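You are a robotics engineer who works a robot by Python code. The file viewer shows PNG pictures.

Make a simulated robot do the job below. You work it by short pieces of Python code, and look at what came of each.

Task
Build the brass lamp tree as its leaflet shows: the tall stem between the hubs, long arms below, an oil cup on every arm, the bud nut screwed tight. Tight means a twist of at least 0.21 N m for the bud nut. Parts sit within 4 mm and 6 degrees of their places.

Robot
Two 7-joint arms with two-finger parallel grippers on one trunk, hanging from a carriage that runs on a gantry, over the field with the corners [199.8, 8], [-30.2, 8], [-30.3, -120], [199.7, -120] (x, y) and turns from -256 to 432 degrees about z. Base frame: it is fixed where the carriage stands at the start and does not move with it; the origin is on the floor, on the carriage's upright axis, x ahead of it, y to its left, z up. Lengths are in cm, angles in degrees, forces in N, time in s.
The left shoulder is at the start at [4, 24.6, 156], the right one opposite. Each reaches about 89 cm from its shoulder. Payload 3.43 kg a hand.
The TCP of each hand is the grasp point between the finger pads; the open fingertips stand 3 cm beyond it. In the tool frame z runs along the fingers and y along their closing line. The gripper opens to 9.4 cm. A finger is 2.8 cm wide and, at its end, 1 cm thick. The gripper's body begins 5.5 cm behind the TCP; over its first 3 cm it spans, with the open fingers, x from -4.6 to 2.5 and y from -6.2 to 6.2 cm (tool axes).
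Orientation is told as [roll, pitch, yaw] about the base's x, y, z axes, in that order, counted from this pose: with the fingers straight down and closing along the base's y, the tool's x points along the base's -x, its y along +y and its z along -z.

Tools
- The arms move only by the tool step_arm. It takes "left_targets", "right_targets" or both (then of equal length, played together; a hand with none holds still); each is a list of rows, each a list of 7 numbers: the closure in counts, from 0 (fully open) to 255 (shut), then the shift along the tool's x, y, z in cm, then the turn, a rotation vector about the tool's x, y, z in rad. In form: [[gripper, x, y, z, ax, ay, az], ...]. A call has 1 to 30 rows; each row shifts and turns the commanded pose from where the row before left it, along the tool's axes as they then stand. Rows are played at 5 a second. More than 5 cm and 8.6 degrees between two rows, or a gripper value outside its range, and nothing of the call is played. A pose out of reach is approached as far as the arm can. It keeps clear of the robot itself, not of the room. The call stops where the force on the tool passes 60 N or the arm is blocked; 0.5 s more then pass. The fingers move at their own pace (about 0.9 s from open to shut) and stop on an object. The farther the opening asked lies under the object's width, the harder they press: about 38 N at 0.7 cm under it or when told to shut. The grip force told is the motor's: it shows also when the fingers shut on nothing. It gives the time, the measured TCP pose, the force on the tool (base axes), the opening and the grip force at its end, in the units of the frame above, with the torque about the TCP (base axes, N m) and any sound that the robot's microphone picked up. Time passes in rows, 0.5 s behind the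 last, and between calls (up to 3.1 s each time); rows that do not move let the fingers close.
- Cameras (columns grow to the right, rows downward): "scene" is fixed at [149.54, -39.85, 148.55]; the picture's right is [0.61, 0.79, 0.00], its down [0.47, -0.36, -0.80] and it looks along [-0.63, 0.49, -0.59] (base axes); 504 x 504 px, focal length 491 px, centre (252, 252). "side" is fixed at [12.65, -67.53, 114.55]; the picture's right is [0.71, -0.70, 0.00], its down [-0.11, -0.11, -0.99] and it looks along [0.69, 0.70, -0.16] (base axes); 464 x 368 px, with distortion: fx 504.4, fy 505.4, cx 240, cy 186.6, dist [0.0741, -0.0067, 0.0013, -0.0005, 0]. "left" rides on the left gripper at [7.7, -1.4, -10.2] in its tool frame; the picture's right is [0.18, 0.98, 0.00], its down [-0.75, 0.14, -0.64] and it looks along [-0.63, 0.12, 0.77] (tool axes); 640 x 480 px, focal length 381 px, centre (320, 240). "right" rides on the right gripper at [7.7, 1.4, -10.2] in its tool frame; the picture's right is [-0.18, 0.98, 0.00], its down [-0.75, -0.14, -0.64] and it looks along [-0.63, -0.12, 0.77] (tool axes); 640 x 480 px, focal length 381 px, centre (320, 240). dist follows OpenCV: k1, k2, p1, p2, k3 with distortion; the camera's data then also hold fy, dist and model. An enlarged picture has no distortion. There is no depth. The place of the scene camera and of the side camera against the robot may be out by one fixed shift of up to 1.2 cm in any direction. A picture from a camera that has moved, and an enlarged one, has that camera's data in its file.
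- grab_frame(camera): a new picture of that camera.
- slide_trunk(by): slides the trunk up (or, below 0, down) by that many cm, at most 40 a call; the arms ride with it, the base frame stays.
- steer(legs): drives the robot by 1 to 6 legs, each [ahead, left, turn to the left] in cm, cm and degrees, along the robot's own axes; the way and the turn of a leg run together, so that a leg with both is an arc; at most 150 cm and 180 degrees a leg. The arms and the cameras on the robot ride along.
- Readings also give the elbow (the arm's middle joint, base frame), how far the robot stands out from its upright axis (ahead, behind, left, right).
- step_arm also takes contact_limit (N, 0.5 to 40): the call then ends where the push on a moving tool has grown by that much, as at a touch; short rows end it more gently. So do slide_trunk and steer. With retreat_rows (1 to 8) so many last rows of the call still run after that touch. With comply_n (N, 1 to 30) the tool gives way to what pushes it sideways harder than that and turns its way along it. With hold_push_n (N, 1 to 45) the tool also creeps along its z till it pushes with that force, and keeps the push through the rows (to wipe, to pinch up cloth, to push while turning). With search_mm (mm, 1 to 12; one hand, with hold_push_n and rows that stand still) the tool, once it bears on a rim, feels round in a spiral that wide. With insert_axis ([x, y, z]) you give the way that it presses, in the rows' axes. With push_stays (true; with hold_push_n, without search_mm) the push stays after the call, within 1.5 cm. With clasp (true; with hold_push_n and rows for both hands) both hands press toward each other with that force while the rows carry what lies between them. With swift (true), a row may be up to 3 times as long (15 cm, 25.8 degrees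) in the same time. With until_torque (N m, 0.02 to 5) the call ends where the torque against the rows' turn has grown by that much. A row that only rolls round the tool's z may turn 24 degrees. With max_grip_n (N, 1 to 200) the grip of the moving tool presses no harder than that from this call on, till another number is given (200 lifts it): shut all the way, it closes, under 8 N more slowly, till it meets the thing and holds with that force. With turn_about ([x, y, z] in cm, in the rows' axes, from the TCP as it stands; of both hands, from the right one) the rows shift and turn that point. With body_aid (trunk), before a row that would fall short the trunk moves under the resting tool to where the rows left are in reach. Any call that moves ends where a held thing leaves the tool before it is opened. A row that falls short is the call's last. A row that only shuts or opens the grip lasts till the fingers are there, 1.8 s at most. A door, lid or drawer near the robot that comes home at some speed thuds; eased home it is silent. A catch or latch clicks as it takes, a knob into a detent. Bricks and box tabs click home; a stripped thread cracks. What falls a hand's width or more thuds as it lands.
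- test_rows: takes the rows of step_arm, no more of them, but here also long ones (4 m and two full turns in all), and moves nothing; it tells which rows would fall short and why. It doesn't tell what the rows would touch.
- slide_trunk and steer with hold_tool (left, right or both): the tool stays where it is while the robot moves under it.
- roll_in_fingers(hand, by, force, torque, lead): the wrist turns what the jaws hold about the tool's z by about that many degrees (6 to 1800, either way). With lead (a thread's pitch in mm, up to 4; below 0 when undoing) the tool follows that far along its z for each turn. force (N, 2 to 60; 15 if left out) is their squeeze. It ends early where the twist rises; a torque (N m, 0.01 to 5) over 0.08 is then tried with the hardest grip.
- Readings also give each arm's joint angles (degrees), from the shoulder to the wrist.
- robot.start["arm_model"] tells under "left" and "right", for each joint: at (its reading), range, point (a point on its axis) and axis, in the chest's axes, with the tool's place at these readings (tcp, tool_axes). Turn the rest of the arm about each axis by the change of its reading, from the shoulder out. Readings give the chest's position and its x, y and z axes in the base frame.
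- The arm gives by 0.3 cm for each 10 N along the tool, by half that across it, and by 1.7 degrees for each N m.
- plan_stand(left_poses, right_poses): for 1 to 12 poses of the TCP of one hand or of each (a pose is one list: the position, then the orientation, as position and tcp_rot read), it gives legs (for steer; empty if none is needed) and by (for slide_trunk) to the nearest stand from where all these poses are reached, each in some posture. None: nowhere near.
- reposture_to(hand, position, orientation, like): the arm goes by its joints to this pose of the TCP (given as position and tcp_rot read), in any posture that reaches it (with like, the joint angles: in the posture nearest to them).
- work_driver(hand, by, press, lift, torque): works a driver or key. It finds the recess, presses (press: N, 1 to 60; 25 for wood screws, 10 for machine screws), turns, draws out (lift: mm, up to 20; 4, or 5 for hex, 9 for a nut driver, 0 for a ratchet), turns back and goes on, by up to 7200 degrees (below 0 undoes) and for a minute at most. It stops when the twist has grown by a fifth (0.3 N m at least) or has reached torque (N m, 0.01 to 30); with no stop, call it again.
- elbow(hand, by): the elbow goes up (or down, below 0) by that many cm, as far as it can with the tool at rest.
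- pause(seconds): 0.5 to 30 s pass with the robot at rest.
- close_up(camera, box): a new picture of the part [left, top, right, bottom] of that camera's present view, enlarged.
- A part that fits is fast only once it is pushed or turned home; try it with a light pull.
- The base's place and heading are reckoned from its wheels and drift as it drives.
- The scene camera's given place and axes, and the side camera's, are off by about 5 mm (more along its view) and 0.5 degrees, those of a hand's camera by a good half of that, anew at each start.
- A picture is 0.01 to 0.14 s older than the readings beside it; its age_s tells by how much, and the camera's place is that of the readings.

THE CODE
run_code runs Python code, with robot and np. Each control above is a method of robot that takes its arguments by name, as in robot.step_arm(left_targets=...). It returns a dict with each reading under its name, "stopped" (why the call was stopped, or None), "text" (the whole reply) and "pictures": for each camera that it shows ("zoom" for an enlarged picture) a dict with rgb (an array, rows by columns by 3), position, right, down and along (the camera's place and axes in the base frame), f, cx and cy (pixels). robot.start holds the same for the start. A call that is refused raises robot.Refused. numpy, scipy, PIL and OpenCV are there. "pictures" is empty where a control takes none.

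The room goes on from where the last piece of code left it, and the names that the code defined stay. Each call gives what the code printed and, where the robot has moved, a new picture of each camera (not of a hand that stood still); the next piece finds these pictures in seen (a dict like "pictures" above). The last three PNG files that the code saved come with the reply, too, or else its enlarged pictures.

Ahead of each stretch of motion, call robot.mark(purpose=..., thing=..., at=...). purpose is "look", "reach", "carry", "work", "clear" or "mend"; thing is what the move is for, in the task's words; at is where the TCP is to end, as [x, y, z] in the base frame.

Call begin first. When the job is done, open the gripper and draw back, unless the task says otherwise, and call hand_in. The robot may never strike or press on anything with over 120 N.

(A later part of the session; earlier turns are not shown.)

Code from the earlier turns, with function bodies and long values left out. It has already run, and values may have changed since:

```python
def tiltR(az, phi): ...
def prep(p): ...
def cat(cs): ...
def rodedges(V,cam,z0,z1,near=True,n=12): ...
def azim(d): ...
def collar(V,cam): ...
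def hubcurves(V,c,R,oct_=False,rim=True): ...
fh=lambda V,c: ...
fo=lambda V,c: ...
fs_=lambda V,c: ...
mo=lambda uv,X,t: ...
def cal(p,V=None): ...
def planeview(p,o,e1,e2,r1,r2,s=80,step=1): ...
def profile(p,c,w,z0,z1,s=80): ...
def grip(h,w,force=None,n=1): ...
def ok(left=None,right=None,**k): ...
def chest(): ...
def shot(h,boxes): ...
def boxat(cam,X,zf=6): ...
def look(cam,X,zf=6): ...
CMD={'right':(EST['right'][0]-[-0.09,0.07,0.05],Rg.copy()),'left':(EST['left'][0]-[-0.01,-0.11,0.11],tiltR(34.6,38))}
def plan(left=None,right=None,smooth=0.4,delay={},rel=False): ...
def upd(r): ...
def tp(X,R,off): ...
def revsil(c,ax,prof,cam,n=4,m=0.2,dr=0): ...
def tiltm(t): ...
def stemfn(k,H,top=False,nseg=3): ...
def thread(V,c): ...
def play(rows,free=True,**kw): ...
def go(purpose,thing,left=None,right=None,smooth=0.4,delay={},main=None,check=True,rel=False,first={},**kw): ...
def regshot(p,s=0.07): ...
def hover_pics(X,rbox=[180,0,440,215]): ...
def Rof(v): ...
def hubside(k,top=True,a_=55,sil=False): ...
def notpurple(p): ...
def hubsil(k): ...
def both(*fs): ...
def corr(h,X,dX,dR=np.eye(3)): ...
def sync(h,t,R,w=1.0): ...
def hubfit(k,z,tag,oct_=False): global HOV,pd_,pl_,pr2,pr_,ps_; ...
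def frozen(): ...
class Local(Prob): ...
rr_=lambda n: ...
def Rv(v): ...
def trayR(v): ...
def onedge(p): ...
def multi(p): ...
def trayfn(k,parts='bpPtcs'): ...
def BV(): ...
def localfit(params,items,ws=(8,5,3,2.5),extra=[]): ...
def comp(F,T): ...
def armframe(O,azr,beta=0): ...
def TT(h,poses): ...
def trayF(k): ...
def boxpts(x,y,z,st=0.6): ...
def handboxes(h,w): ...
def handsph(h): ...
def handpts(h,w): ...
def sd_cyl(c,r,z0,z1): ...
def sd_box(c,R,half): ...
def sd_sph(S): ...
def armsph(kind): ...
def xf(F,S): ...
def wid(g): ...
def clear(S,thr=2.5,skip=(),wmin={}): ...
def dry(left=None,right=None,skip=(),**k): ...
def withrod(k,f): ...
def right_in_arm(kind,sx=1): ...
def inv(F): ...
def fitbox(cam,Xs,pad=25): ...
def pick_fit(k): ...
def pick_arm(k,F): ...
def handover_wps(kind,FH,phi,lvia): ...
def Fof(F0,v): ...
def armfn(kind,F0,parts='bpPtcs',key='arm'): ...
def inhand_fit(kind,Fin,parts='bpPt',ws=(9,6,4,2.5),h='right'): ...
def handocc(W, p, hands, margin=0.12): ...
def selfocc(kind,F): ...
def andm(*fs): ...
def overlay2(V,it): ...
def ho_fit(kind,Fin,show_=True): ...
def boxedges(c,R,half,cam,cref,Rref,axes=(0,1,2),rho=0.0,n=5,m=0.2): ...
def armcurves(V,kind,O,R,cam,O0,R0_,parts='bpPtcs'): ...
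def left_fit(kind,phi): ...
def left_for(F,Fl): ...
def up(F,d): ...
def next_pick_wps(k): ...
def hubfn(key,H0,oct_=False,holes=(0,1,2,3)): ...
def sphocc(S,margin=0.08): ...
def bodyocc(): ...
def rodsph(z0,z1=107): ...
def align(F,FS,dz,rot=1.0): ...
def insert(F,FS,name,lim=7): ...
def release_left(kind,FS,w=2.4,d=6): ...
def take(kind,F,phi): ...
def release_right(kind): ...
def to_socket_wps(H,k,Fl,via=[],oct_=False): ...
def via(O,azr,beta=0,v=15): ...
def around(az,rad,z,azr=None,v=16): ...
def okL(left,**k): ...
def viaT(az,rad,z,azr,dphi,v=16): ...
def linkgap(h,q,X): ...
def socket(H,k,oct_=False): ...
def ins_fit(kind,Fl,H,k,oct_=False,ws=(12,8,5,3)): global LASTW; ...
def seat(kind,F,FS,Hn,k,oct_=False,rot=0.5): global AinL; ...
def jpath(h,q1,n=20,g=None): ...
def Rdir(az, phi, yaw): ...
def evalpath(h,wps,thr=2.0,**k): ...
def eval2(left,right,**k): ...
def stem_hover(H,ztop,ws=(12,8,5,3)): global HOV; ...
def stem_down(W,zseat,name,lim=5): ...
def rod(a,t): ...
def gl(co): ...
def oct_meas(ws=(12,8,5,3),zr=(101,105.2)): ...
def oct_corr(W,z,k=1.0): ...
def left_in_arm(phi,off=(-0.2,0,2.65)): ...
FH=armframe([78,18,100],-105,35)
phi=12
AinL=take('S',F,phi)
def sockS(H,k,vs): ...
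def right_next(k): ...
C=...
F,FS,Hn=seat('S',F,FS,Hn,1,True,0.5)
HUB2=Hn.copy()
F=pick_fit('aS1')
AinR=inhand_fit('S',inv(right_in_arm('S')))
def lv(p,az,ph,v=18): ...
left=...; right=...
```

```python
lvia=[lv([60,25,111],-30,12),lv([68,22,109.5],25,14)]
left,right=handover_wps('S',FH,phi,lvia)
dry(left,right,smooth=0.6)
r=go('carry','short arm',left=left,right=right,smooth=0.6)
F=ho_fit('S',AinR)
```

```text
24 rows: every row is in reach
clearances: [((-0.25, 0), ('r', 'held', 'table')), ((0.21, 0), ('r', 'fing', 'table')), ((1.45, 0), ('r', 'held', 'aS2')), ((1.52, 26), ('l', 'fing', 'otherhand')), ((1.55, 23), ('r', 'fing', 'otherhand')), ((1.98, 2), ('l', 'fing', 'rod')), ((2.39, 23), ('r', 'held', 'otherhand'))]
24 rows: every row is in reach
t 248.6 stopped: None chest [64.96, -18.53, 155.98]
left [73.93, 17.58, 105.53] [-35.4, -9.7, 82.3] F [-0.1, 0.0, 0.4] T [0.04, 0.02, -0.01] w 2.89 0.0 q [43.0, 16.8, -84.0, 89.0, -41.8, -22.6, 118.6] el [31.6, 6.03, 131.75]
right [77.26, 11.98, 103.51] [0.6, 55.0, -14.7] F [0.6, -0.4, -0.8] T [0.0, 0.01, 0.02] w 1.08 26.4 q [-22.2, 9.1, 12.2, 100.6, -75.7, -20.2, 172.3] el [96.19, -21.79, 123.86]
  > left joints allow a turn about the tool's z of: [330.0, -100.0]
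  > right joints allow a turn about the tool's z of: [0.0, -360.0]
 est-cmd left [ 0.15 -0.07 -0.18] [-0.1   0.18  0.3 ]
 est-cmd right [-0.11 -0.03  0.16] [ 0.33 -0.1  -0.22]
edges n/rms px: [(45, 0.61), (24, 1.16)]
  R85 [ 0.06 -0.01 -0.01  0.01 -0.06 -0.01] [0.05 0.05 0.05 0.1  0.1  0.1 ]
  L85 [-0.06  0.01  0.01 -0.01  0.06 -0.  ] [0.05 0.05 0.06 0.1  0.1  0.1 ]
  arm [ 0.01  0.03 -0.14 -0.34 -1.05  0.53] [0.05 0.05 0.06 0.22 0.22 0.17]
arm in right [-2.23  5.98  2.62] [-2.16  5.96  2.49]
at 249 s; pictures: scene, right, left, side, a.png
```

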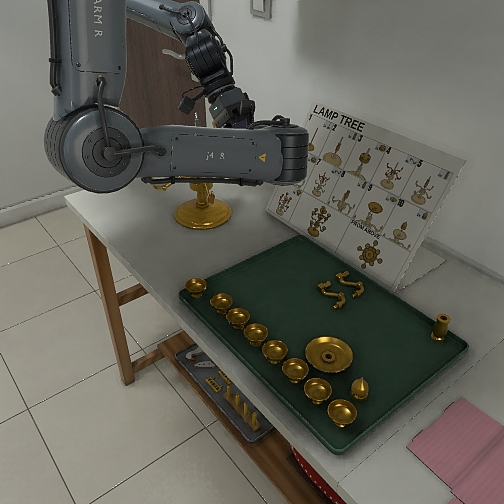

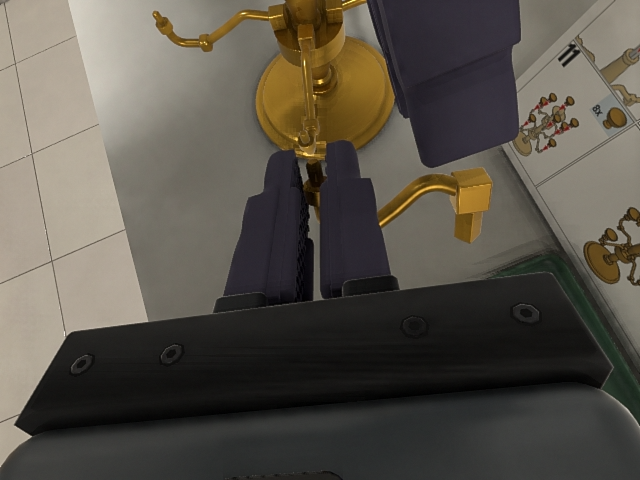

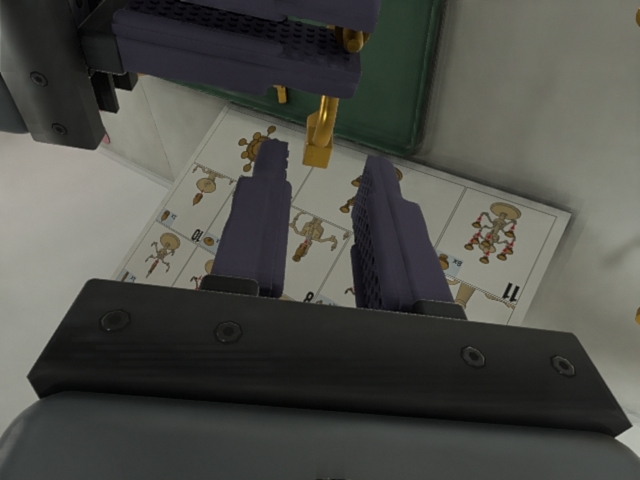

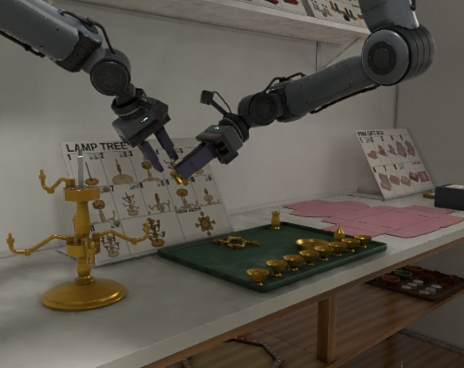

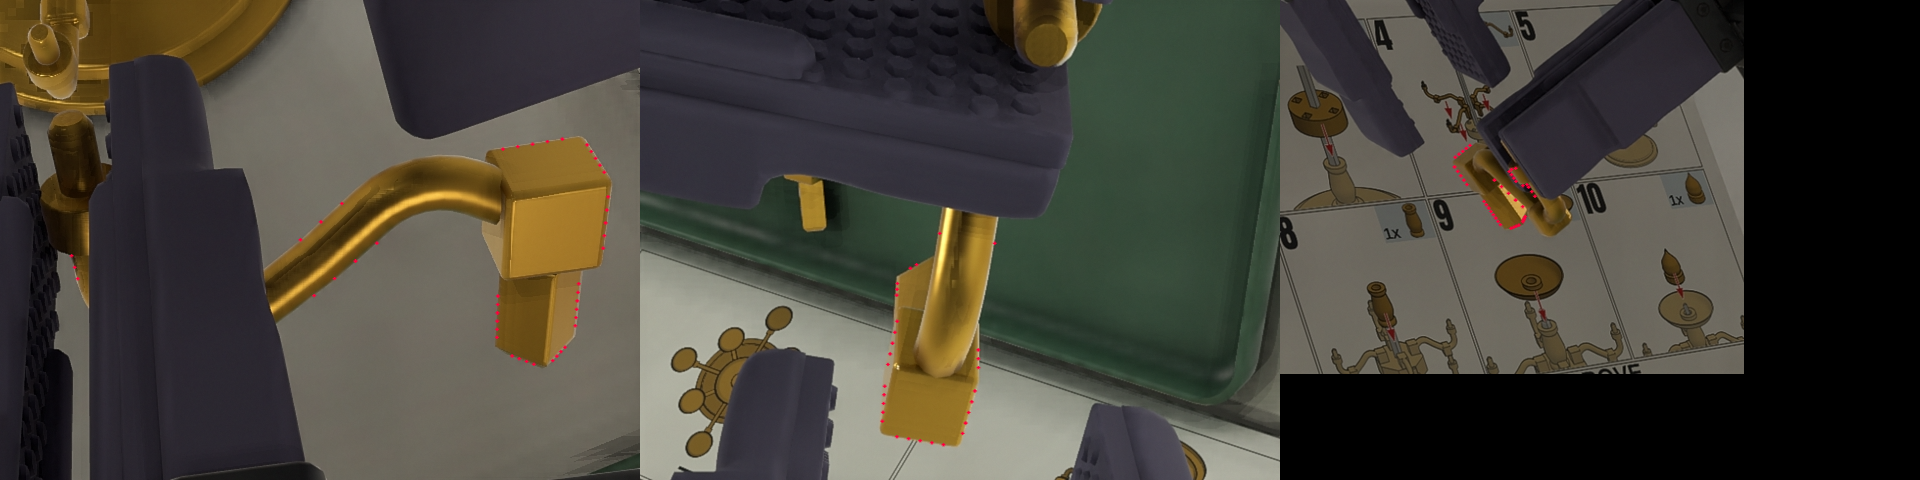

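```python
AinL=take('S',F,phi)
pr0,Rr0=CMD['right']
left=sockS(HUB2,3,[via([68,13,103],-85,15)]);right=right_next('aS2')
dry(left,right,smooth=0.6,delay={'left':2})
```

```text
t 250.0 stopped: None chest [64.96, -18.51, 155.98]
left [75.78, 17.68, 103.12] [-35.9, -11.5, 81.7] F [-0.3, 0.6, 0.2] T [0.03, 0.03, 0.0] w 2.89 0.1 q [41.3, 13.5, -85.6, 83.2, -37.0, -21.7, 113.4] el [33.38, 5.41, 130.73]
  > left joints allow a turn about the tool's z of: [330.0, -110.0]
 est-cmd left [ 0.13 -0.02 -0.11] [-0.06  0.42  0.2 ]
t 250.8 stopped: None chest [64.96, -18.51, 155.98]
left [75.79, 17.67, 103.13] [-35.9, -11.5, 81.7] F [-0.8, 0.4, -0.4] T [0.01, -0.01, -0.03] w 1.1 38.2 q [41.3, 13.5, -85.6, 83.2, -37.0, -21.7, 113.3] el [33.38, 5.41, 130.73]
  > left joints allow a turn about the tool's z of: [330.0, -110.0]
 est-cmd left [ 0.13 -0.03 -0.11] [-0.06  0.42  0.2 ]
t 250.8 stopped: None chest [64.96, -18.51, 155.98]
right [77.26, 12.01, 103.52] [0.6, 55.0, -14.7] F [0.4, -1.2, -1.3] T [-0.02, -0.03, 0.0] w 1.08 26.5 q [-22.2, 9.1, 12.2, 100.6, -75.7, -20.2, 172.3] el [96.19, -21.79, 123.86]
  > left joints allow a turn about the tool's z of: [330.0, -110.0]
6 rows: every row is in reach
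t 252.9 stopped: None chest [64.86, -18.43, 155.92]
right [80.14, 11.29, 105.53] [14.3, 54.0, 2.4] F [1.1, 0.2, 0.0] T [0.0, 0.02, -0.04] w 2.81 0.1 q [-25.4, 18.5, 9.8, 105.6, -72.5, -12.5, 168.8] el [101.35, -22.67, 125.89]
  > right joints allow a turn about the tool's z of: [0.0, -360.0]
 est-cmd right [-0.    0.03  0.25] [ 0.21  0.25 -0.01]
edges n/rms px: [(56, 0.83), (19, 0.36), (17, 1.31)]
  R88 [ 0.04 -0.04 -0.02  0.01 -0.06 -0.04] [0.05 0.05 0.06 0.1  0.1  0.1 ]
  L88 [-0.04  0.04  0.02 -0.02  0.05  0.04] [0.05 0.05 0.06 0.1  0.1  0.1 ]
  arm [ 0.01 -0.01 -0.08 -0.42  1.06 -0.22] [0.05 0.05 0.06 0.17 0.28 0.14]
arm in left [0.08 0.01 3.77] nominal [ 0.01 -0.    3.66] turn [-0.87  0.7   0.04]
20 rows: every row is in reach
clearances: [((0.64, 15), ('l', 'held', 'hub2')), ((0.74, 22), ('l', 'fing', 'rod')), ((1.12, 22), ('l', 'held', 'rod')), ((1.82, 0), ('r', 'fing', 'otherhand')), ((1.83, 0), ('l', 'fing', 'otherhand')), ((2.22, 19), ('r', 'fing', 'aS2'))]
at 253 s; pictures: scene, right, left, side, a.png
```

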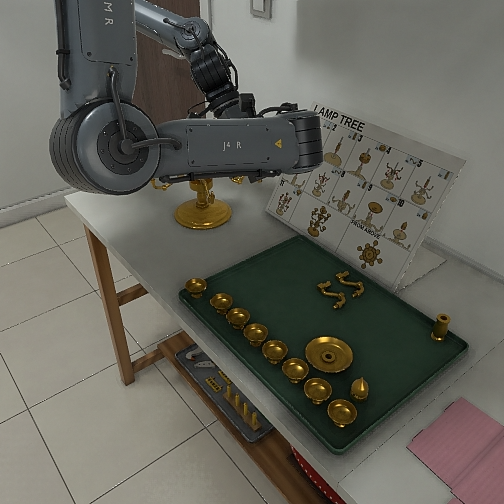

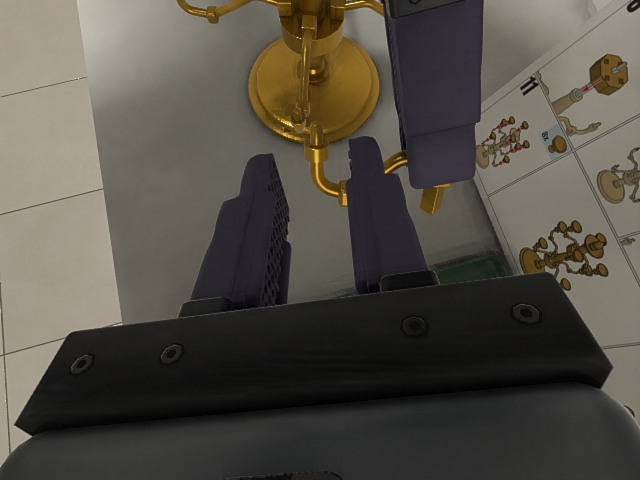

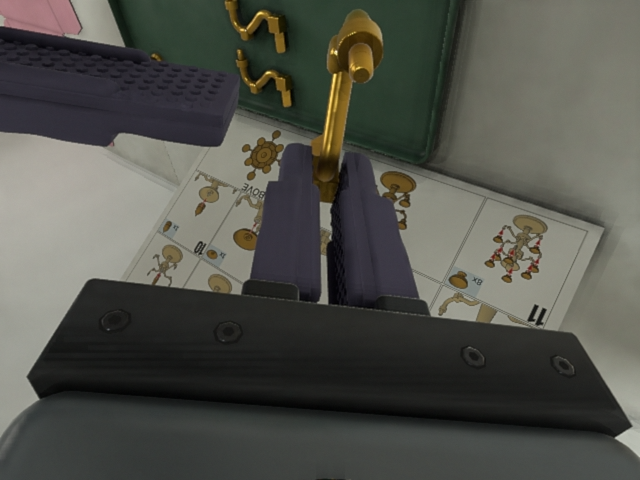

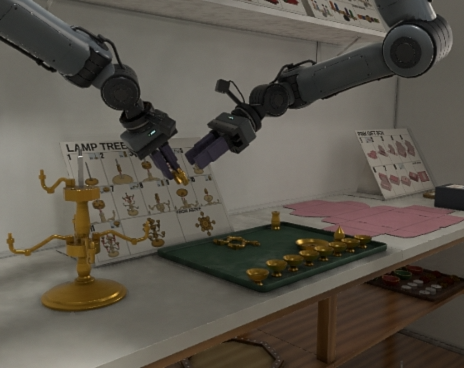

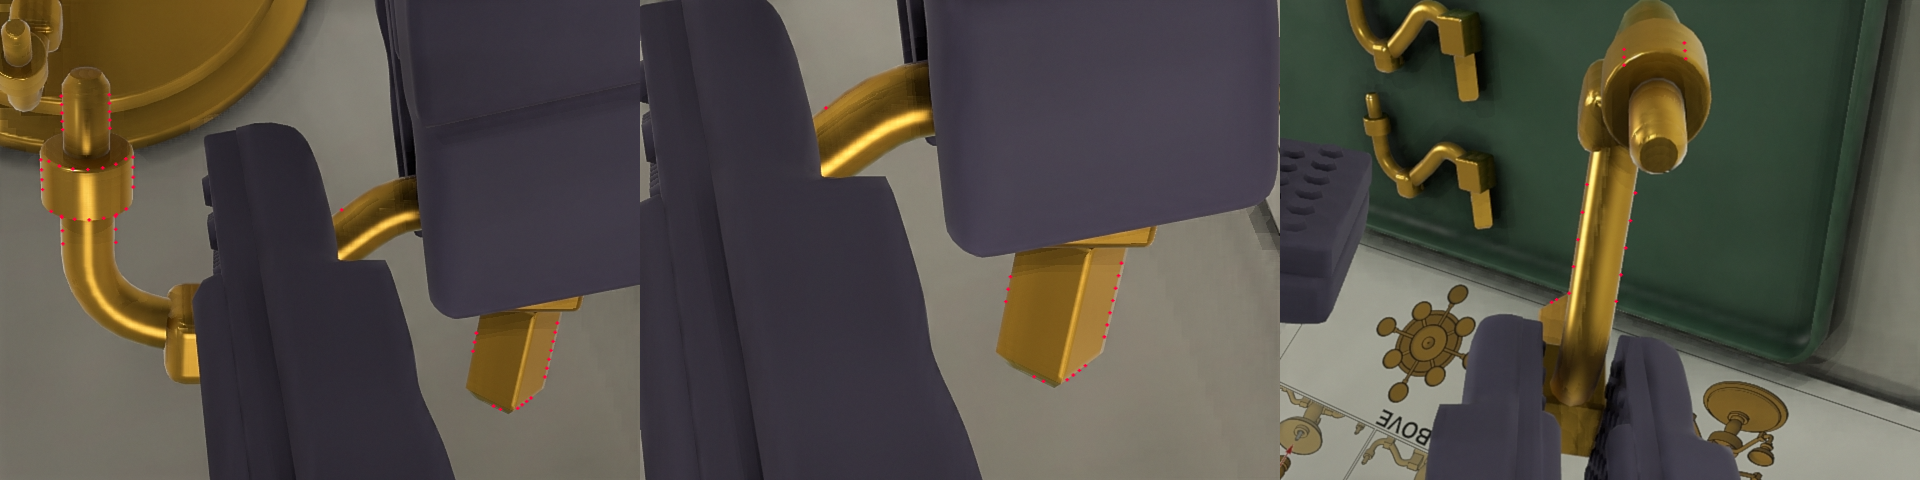

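```python
r=go('carry','short arm',left=left,right=right,smooth=0.6,delay={'left':2},main='left')
F,FS,Hn=ins_fit('S',AinL,HUB2,3,True)
```

```text
20 rows: every row is in reach
t 258.4 stopped: None chest [64.96, -18.38, 155.88]
left [57.84, 14.2, 106.29] [-0.7, -13.1, 116.5] F [0.3, -0.2, -0.8] T [0.02, 0.03, -0.02] w 1.1 37.7 q [-0.2, 13.4, -42.8, 109.1, -26.9, -94.2, 92.7] el [34.23, -14.91, 122.39]
right [103.28, 18.23, 86.63] [-0.2, -0.4, 90.1] F [-0.4, 0.2, -0.4] T [0.0, 0.01, 0.0] w 2.81 0.0 q [7.4, 42.7, -37.3, 65.9, -46.3, -32.8, 76.3] el [110.32, -4.75, 130.26]
  > left joints allow a turn about the tool's z of: [300.0, -150.0]
  > right joints allow a turn about the tool's z of: [240.0, -310.0]
 est-cmd left [ 0.1  -0.05  0.01] [0.23 0.1  0.08]
 est-cmd right [-0.09  0.07  0.15] [ 0.36  0.26 -0.18]
edges n/rms px: [(56, 0.73), (35, 1.12), (105, 1.02), (98, 0.83), (10, 0.97), (67, 0.93), (70, 0.81)]
  L89 [-0.01 -0.08 -0.07 -0.05  0.03  0.04] [0.01 0.02 0.02 0.1  0.1  0.09]
  arm [-0.03 -0.03 -0.09  0.34 -0.51 -0.04] [0.01 0.01 0.01 0.13 0.19 0.14]
  H [ 56.29  17.11 100.14   0.31  -0.11 -18.65] [0.01 0.01 0.01 0.13 0.13 0.13]
est-cmd [ 0.09 -0.12 -0.06] arm in left [0.03 0.   3.8 ]
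in socket frame: O [0.29 0.03 2.38] tip [0.28 0.04 0.58] turn [0.21 0.25 0.12]
at 258 s; pictures: scene, right, left, side, a.png
```

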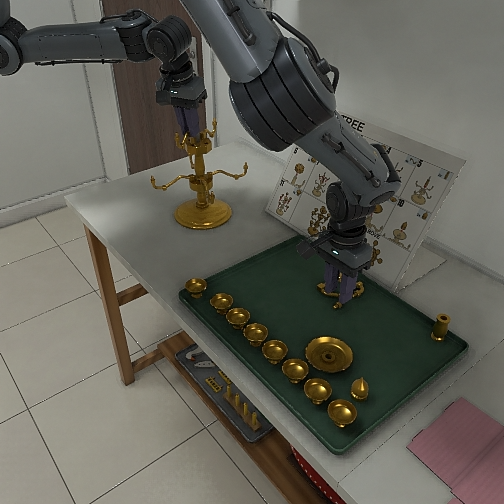

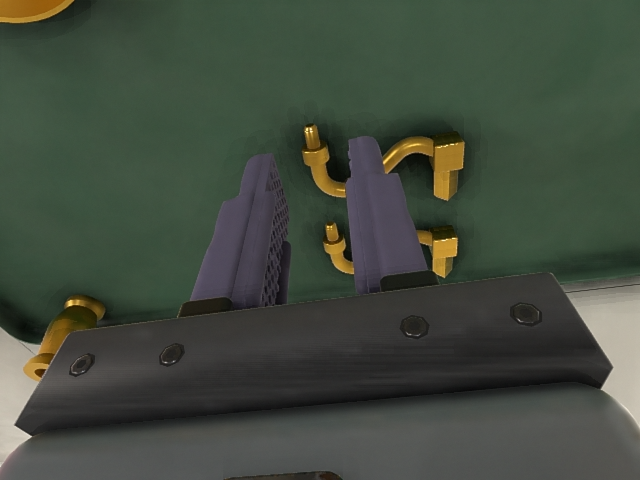

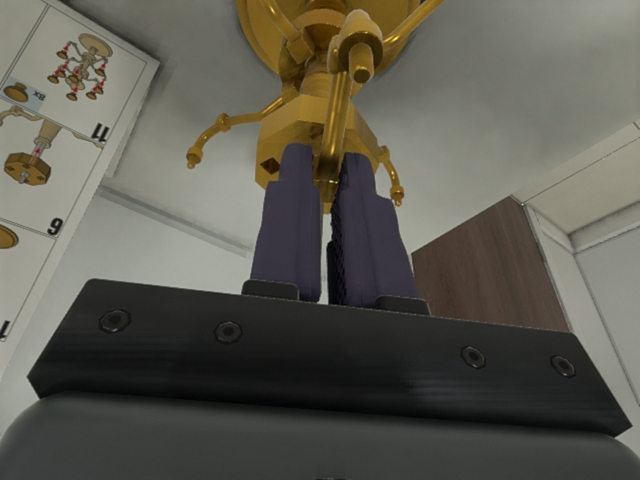

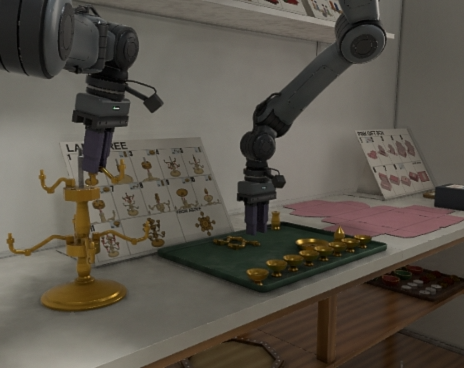

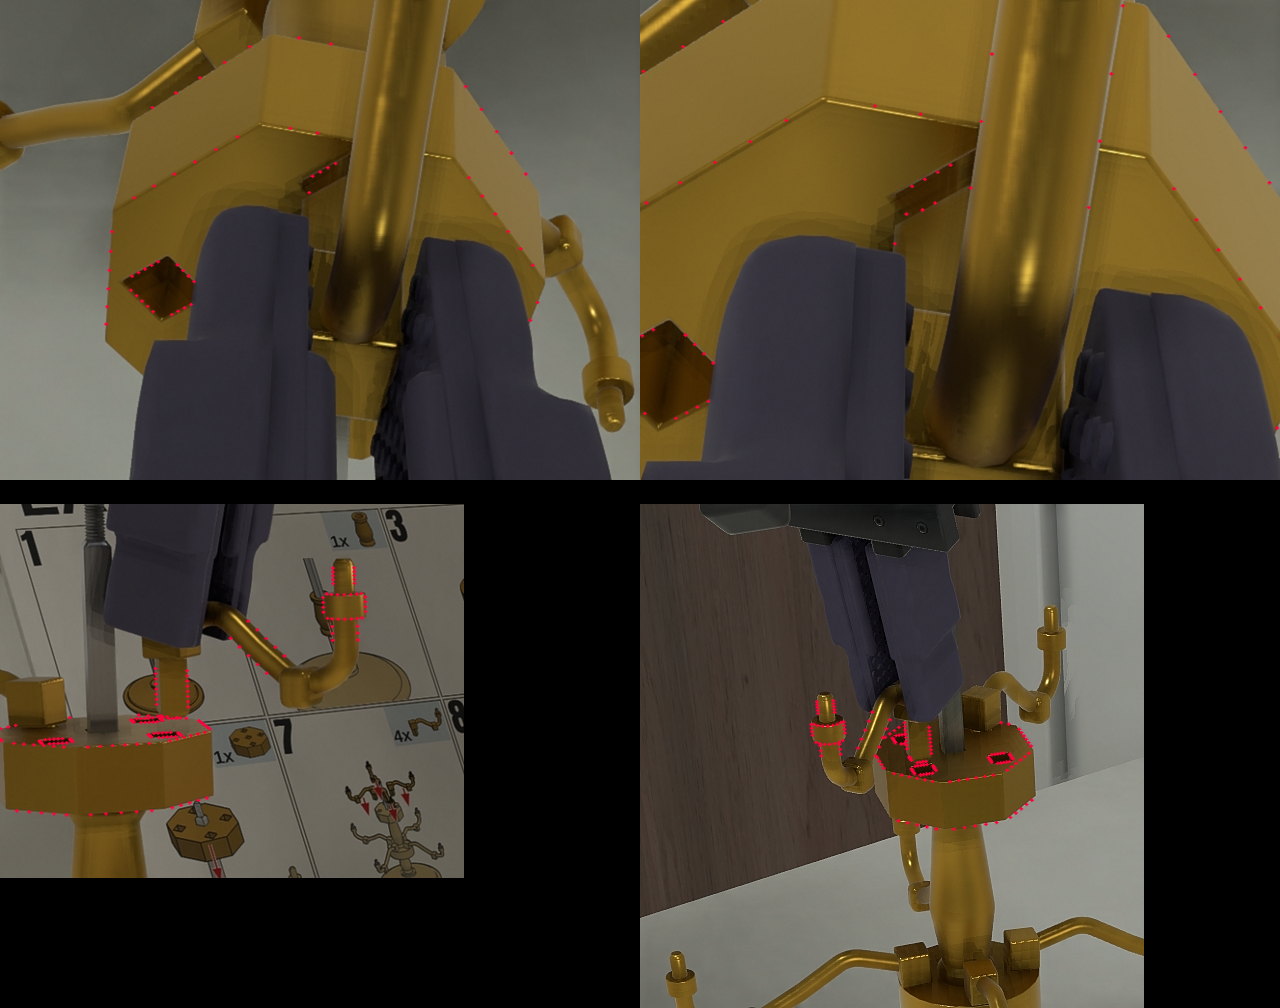

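```python
F,FS,Hn=seat('S',F,FS,Hn,3,True,0.0)
```

```text
4 rows: every row is in reach
t 259.5 stopped: None chest [64.96, -18.38, 155.88]
left [57.65, 14.39, 105.82] [-0.7, -13.1, 116.5] F [-0.2, -0.7, -0.8] T [0.0, 0.03, -0.01] w 1.1 38.1 q [0.1, 13.5, -42.6, 108.4, -26.9, -93.6, 92.5] el [34.03, -14.5, 122.41]
  > left joints allow a turn about the tool's z of: [300.0, -150.0]
 est-cmd left [ 0.08 -0.06 -0.09] [0.17 0.11 0.06]
edges n/rms px: [(58, 0.86), (33, 1.24), (95, 0.98), (91, 0.74), (9, 0.86), (72, 0.88), (68, 0.69)]
  L90 [-0.02 -0.    0.05 -0.06  0.07  0.02] [0.01 0.01 0.01 0.1  0.1  0.09]
  arm [-0.03 -0.03  0.07  0.05  0.1   0.18] [0.01 0.01 0.01 0.13 0.18 0.14]
  H [ 56.29  17.11 100.15   0.14  -0.15 -18.61] [0.01 0.01 0.01 0.13 0.13 0.14]
est-cmd [ 0.05 -0.06 -0.04] arm in left [0.04 0.01 3.78]
in socket frame: O [-0.04 -0.02  2.06] tip [-0.05 -0.01  0.26] turn [0.2  0.49 0.21]
t 261.9 stopped: stopped in row 8 (left hand): the force on the tool changed by as much as was asked; the commanded pose now lies on the row's line, as far along as the tool got chest [64.96, -18.38, 155.88]
left [57.69, 14.56, 103.89] [-0.6, -13.2, 116.5] F [-1.3, 0.0, -0.2] T [0.02, 0.01, 0.03] w 1.1 38.2 q [1.8, 15.1, -45.5, 105.4, -25.8, -90.3, 94.4] el [33.25, -14.05, 122.71]
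  > left joints allow a turn about the tool's z of: [310.0, -160.0]
  > stopped in row 8 (left hand): the force on the tool changed by as much as was asked; the commanded pose now lies on the row's line, as far along as the tool got
 est-cmd left [0.1  0.13 0.01] [0.24 0.18 0.1 ]
left to go 0.05672866914584063
edges n/rms px: [(26, 0.67), (12, 0.29), (81, 1.06), (61, 1.06), (5, 0.79), (46, 0.85), (45, 0.58)]
  L91 [-0.03 -0.15 -0.03 -0.09 -0.04  0.04] [0.01 0.02 0.02 0.11 0.1  0.09]
  arm [-0.01 -0.19 -0.02 -0.1  -0.13  0.04] [0.01 0.01 0.03 0.24 0.23 0.16]
  H [ 56.29  17.12 100.15   0.28   0.31 -18.24] [0.01 0.01 0.01 0.16 0.12 0.18]
est-cmd [ 0.07 -0.03 -0.02] arm in left [0.06 0.   3.78]
in socket frame: O [0.02 0.   0.04] tip [ 0.02  0.02 -1.76] turn [ 0.66  0.02 -0.26]
at 262 s; pictures: scene, left, side, a.png
```

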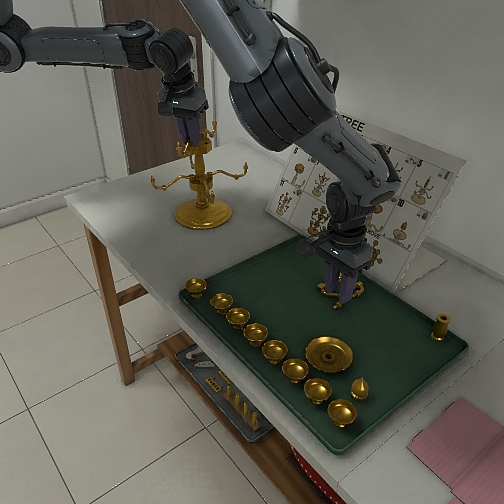

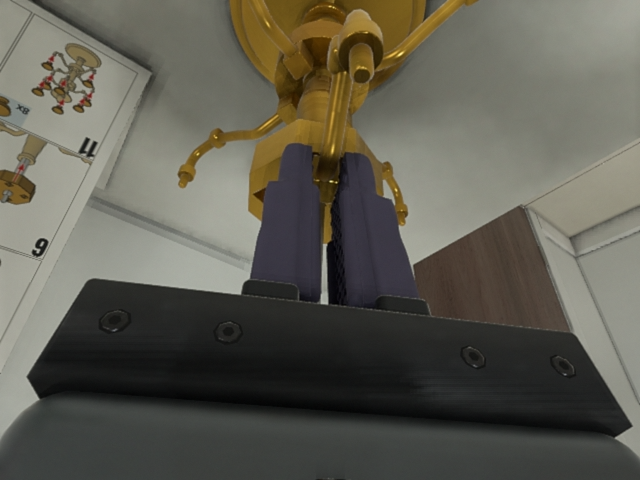

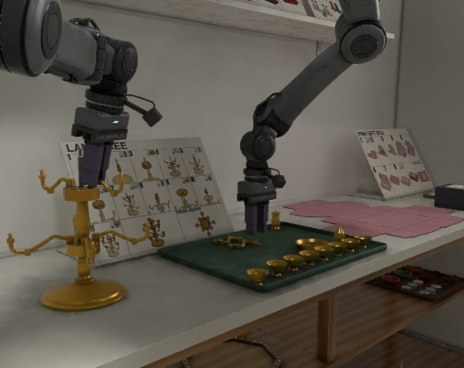

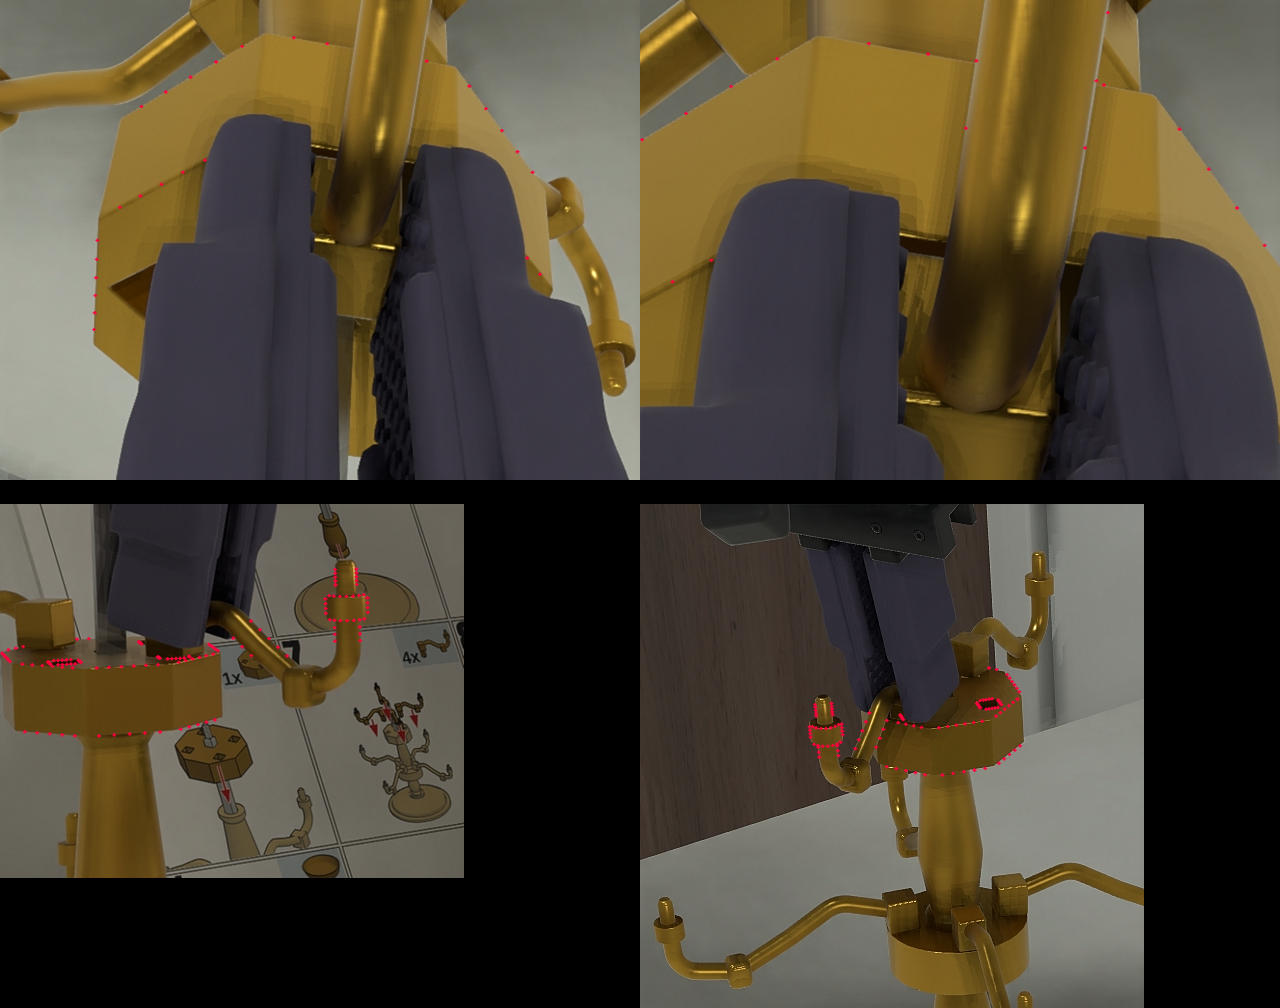

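```python
release_left('S',FS,2.0);HUB2=Hn.copy()
F=pick_fit('aS2');pick_arm('aS2',F)
AinR=inhand_fit('S',inv(right_in_arm('S')));print(AinR[0])
for lvia in ([],[lv([64,14,110],100,14)]):
    left,right=handover_wps('S',FH,phi,lvia)
    nl,nr=len(plan(left=left,smooth=0.6)[0]['left']),len(plan(right=right,smooth=0.6)[0]['right'])
    print(nr,nl,eval2(left,right,smooth=0.6,delay={'left':max(0,nr+1-nl)}))
```

```text
6 rows: every row is in reach
t 263.8 stopped: None chest [64.96, -18.37, 155.88]
left [58.22, 13.14, 109.83] [-0.6, -13.2, 116.5] F [0.3, -0.5, 0.7] T [0.0, 0.0, 0.0] w 2.0 0.0 q [-2.4, 11.4, -41.4, 115.1, -25.6, -100.5, 89.3] el [35.37, -16.0, 122.3]
  > left joints allow a turn about the tool's z of: [80.0, -130.0]
 est-cmd left [ 0.13 -0.01  0.11] [0.21 0.16 0.1 ]
edges n/rms px: [(90, 0.81)]
  R92 [-0.05 -0.04 -0.01  0.01  0.03  0.01] [0.03 0.03 0.03 0.1  0.1  0.09]
  aS2 [97.42 20.27 80.88 -0.14 -0.56  0.39] [0.03 0.03 0.03 0.25 0.18 0.14]
est [103.25  18.13  86.7 ] cmd [103.37  18.09  86.53]
6 rows: every row is in reach
t 265.3 stopped: None chest [64.96, -18.38, 155.88]
right [103.25, 17.99, 83.6] [-0.5, 0.0, 90.2] F [-0.6, 0.9, -0.6] T [0.0, 0.01, -0.01] w 2.81 0.0 q [9.8, 38.6, -39.5, 56.6, -42.1, -30.4, 70.8] el [107.91, -3.97, 129.13]
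  > right joints allow a turn about the tool's z of: [330.0, -310.0]
 est-cmd right [-0.18 -0.03  0.2 ] [ 0.53  0.34 -0.38]
t 266.8 stopped: None chest [64.96, -18.38, 155.88]
right [103.44, 18.1, 83.48] [-0.5, 0.0, 90.2] F [-0.4, 0.3, -0.2] T [0.03, 0.0, -0.02] w 1.08 26.0 q [9.9, 38.6, -39.5, 56.4, -42.1, -30.4, 70.7] el [107.91, -3.97, 129.13]
  > right joints allow a turn about the tool's z of: [330.0, -310.0]
 est-cmd right [-0.07  0.04  0.12] [ 0.51  0.36 -0.36]
edges n/rms px: [(66, 1.09)]
  R94 [-0. -0. -0. -0.  0.  0.] [0. 0. 0. 0. 0. 0.]
  arm [-0.01 -0.09  0.14 -1.13  1.18  1.42] [0.01 0.02 0.02 0.43 0.32 0.22]
[-2.11  5.97  2.46]
21 13 (22, [((1.5, 23), ('l', 'fing', 'otherhand')), ((1.53, 23), ('r', 'fing', 'otherhand')), ((1.87, 10), ('l', 'fing', 'rod')), ((2.39, 21), ('r', 'held', 'otherhand'))])
21 13 (22, [((1.5, 23), ('l', 'fing', 'otherhand')), ((1.53, 23), ('r', 'fing', 'otherhand')), ((1.92, 8), ('l', 'fing', 'rod')), ((2.39, 21), ('r', 'held', 'otherhand'))])
at 267 s; pictures: scene, right, left, side, a.png
```

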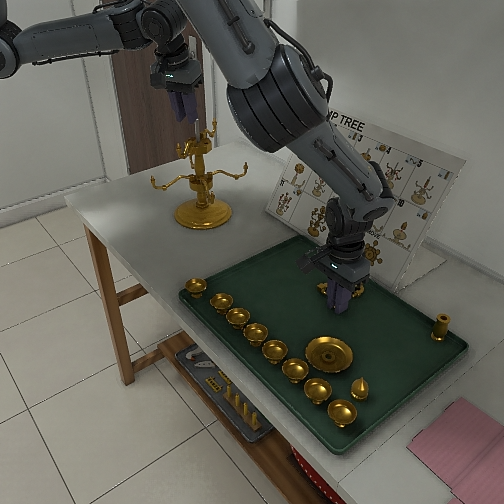

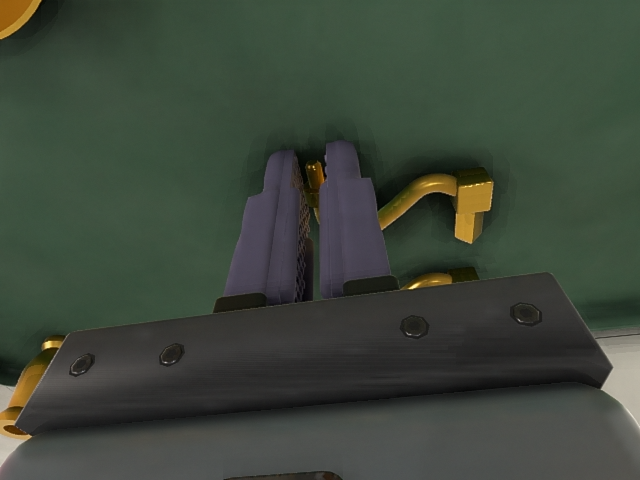

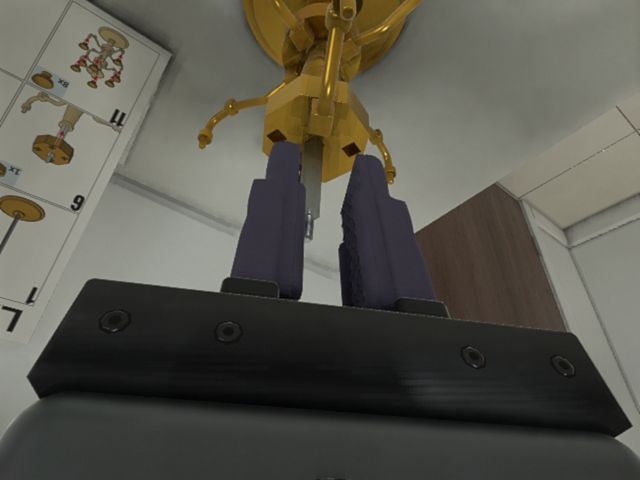

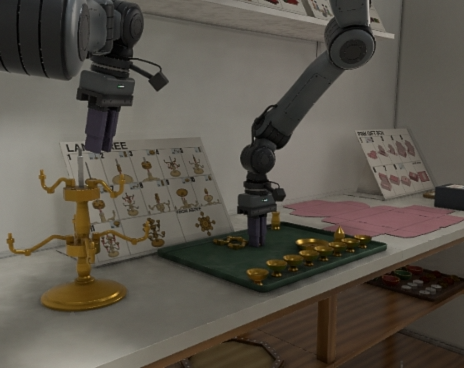

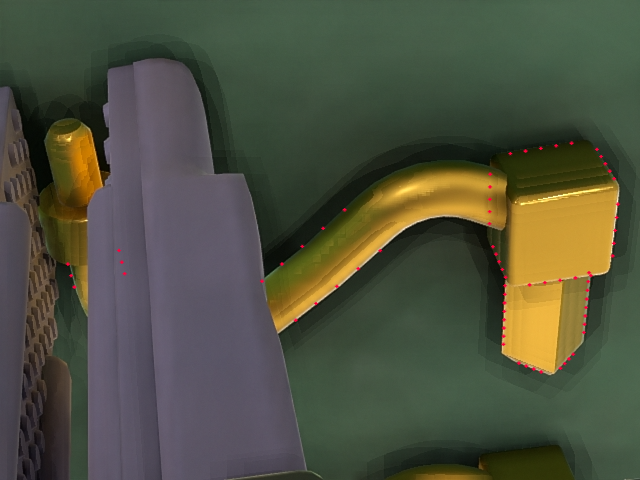

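```python
lvia=[lv([64,13.5,110],105,14,7)]
left,right=handover_wps('S',FH,phi,lvia)
left[1]=left[1][:3]+(8,)
nl,nr=len(plan(left=left,smooth=0.6)[0]['left']),len(plan(right=right,smooth=0.6)[0]['right']);print(nl,nr)
dl={'left':max(0,nr+1-nl)}
dry(left,right,smooth=0.6,delay=dl)
r=go('carry','short arm',left=left,right=right,smooth=0.6,delay=dl)
F=ho_fit('S',AinR)
```

```text
16 21
22 rows: every row is in reach
clearances: [((-0.39, 0), ('r', 'held', 'table')), ((0.08, 0), ('r', 'fing', 'table')), ((1.48, 0), ('r', 'held', 'aS3')), ((1.5, 23), ('l', 'fing', 'otherhand')), ((1.53, 23), ('r', 'fing', 'otherhand')), ((1.92, 5), ('l', 'fing', 'rod')), ((2.39, 21), ('r', 'held', 'otherhand'))]
22 rows: every row is in reach
t 273.2 stopped: None chest [64.96, -18.38, 155.9]
left [73.94, 17.56, 105.63] [-35.4, -9.7, 82.1] F [-1.1, -0.4, 0.3] T [0.0, -0.01, -0.02] w 2.9 0.1 q [23.5, 11.2, -56.4, 86.9, -55.0, -35.8, 100.1] el [35.02, -2.06, 126.02]
right [77.21, 11.95, 103.44] [0.4, 55.4, -14.9] F [0.7, 0.1, -1.8] T [-0.03, -0.01, -0.02] w 1.08 26.0 q [-22.5, 9.7, 11.8, 100.8, -75.2, -19.4, 172.6] el [96.26, -21.76, 123.89]
  > left joints allow a turn about the tool's z of: [330.0, -100.0]
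  > right joints allow a turn about the tool's z of: [0.0, -360.0]
 est-cmd left [ 0.18 -0.03 -0.17] [-0.12  0.2   0.14]
 est-cmd right [-0.09 -0.02  0.18] [ 0.37  0.31 -0.27]
edges n/rms px: [(46, 0.69), (25, 1.19)]
  R95 [ 0.08 -0.04  0.    0.   -0.06 -0.02] [0.05 0.05 0.06 0.1  0.1  0.1 ]
  L95 [-0.08  0.04 -0.    0.    0.07  0.01] [0.05 0.05 0.06 0.1  0.1  0.1 ]
  arm [ 0.03  0.   -0.14 -0.45 -1.06  0.52] [0.05 0.05 0.06 0.22 0.23 0.17]
arm in right [-2.2   6.    2.59] [-2.11  5.97  2.46]
at 273 s; pictures: scene, right, left, side, a.png
```

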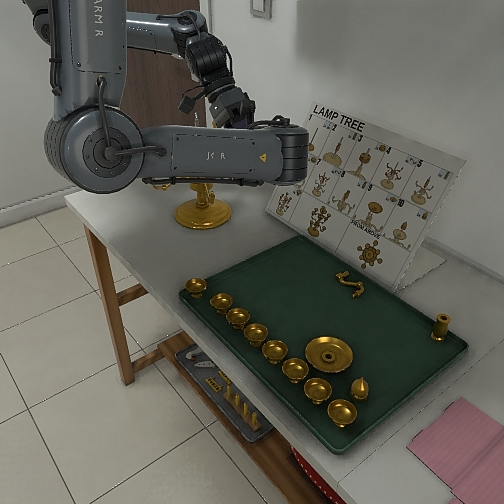

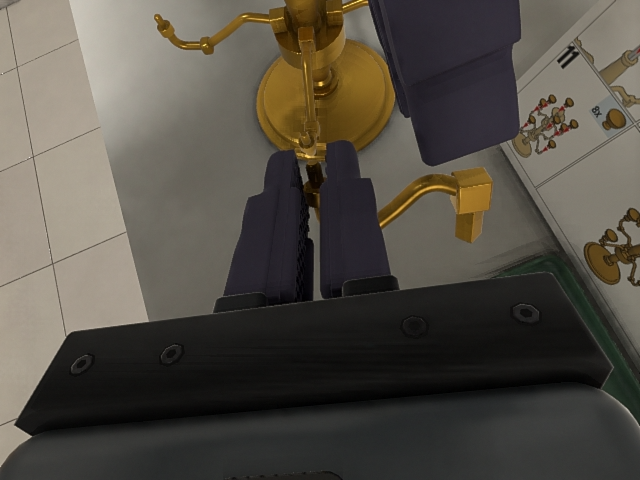

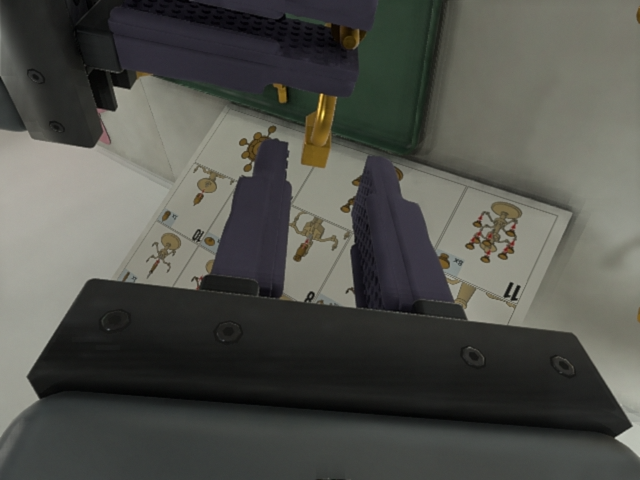

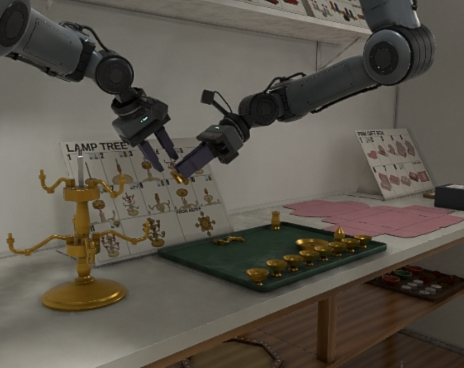

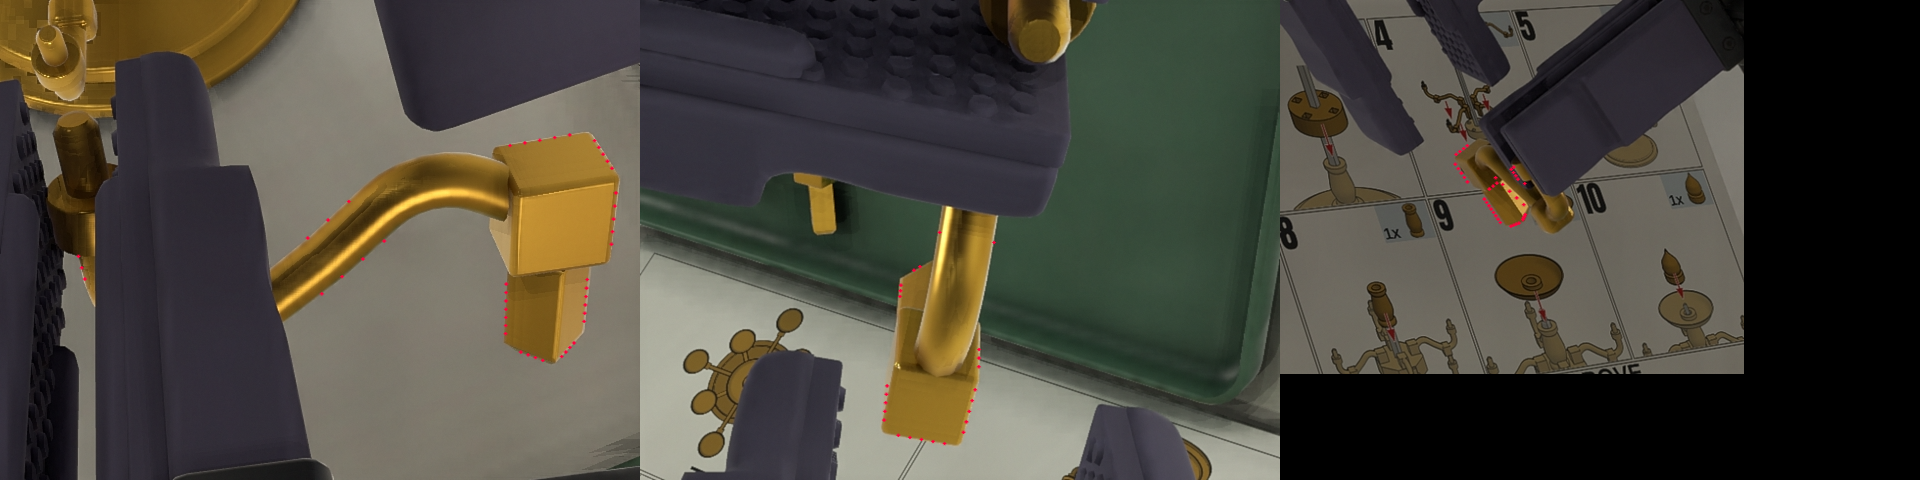

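```python
AinL=take('S',F,phi)
pr0,Rr0=CMD['right'];right=right_next('aS3')
C0=[[via([72,16,102],-75,25),via([66,18,103],-30,10)],[via([72,17,102],-75,10),via([66,19,103],-30,0)],[via([71,16,102],-60,20),via([65,19,104],-15,8)]]
for vs in C0: print(eval2(sockS(HUB2,0,vs),right,smooth=0.6,delay={'left':2}))
```

```text
t 274.7 stopped: None chest [64.97, -18.38, 155.9]
left [75.76, 17.77, 103.3] [-35.5, -11.8, 81.9] F [-0.1, 0.2, -0.2] T [-0.01, 0.02, 0.03] w 2.9 0.0 q [22.9, 9.0, -59.1, 81.9, -47.5, -34.7, 93.4] el [36.25, -2.03, 125.26]
  > left joints allow a turn about the tool's z of: [330.0, -110.0]
 est-cmd left [ 0.05  0.11 -0.11] [-0.17  0.14 -0.08]
t 275.7 stopped: None chest [64.96, -18.38, 155.9]
left [75.78, 17.75, 103.33] [-35.2, -12.0, 81.8] F [-0.7, -1.0, -0.2] T [-0.02, -0.01, 0.02] w 1.11 37.6 q [22.9, 9.0, -59.4, 82.1, -47.3, -35.3, 93.4] el [36.25, -2.03, 125.26]
  > left joints allow a turn about the tool's z of: [330.0, -110.0]
 est-cmd left [ 0.14  0.01 -0.11] [ 0.13  0.53 -0.09]
t 275.7 stopped: None chest [64.96, -18.38, 155.9]
right [77.19, 11.96, 103.44] [0.4, 55.4, -14.9] F [-0.9, -0.1, -1.4] T [-0.03, 0.0, 0.01] w 1.08 26.0 q [-22.4, 9.7, 11.8, 100.8, -75.2, -19.4, 172.6] el [96.26, -21.76, 123.89]
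  > left joints allow a turn about the tool's z of: [330.0, -110.0]
6 rows: every row is in reach
t 277.8 stopped: None chest [64.96, -18.38, 155.88]
right [80.09, 11.18, 105.68] [14.8, 53.9, 2.6] F [0.2, 0.3, -0.3] T [-0.01, -0.03, -0.04] w 2.79 0.0 q [-25.8, 18.2, 10.3, 106.3, -72.6, -12.6, 168.7] el [101.09, -22.62, 126.0]
  > right joints allow a turn about the tool's z of: [0.0, -360.0]
 est-cmd right [-0.1  -0.09  0.33] [ 0.47  0.21 -0.21]
edges n/rms px: [(56, 0.99), (19, 0.35), (16, 1.29)]
  R98 [ 0.08 -0.01 -0.02  0.02 -0.06 -0.05] [0.05 0.05 0.05 0.1  0.1  0.1 ]
  L98 [-0.08  0.01  0.02 -0.02  0.05  0.03] [0.05 0.05 0.06 0.1  0.1  0.1 ]
  arm [-0.05 -0.01 -0.07 -0.57  0.46 -0.39] [0.05 0.05 0.06 0.17 0.24 0.14]
arm in left [0.05 0.02 3.75] nominal [ 0.01 -0.    3.66] turn [-0.24  0.77  0.05]
(25, [((0.64, 24), ('l', 'held', 'hub2')), ((0.73, 24), ('l', 'fing', 'rod')), ((1.09, 27), ('l', 'held', 'rod')), ((2.01, 27), ('l', 'held', 'placed5'))])
(26, [((0.64, 25), ('l', 'held', 'hub2')), ((0.73, 25), ('l', 'fing', 'rod')), ((1.09, 28), ('l', 'held', 'rod')), ((2.01, 28), ('l', 'held', 'placed5'))])
(25, [((0.64, 24), ('l', 'held', 'hub2')), ((0.73, 24), ('l', 'fing', 'rod')), ((1.09, 27), ('l', 'held', 'rod')), ((2.01, 27), ('l', 'held', 'placed5'))])
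at 278 s; pictures: scene, right, left, side, a.png
```

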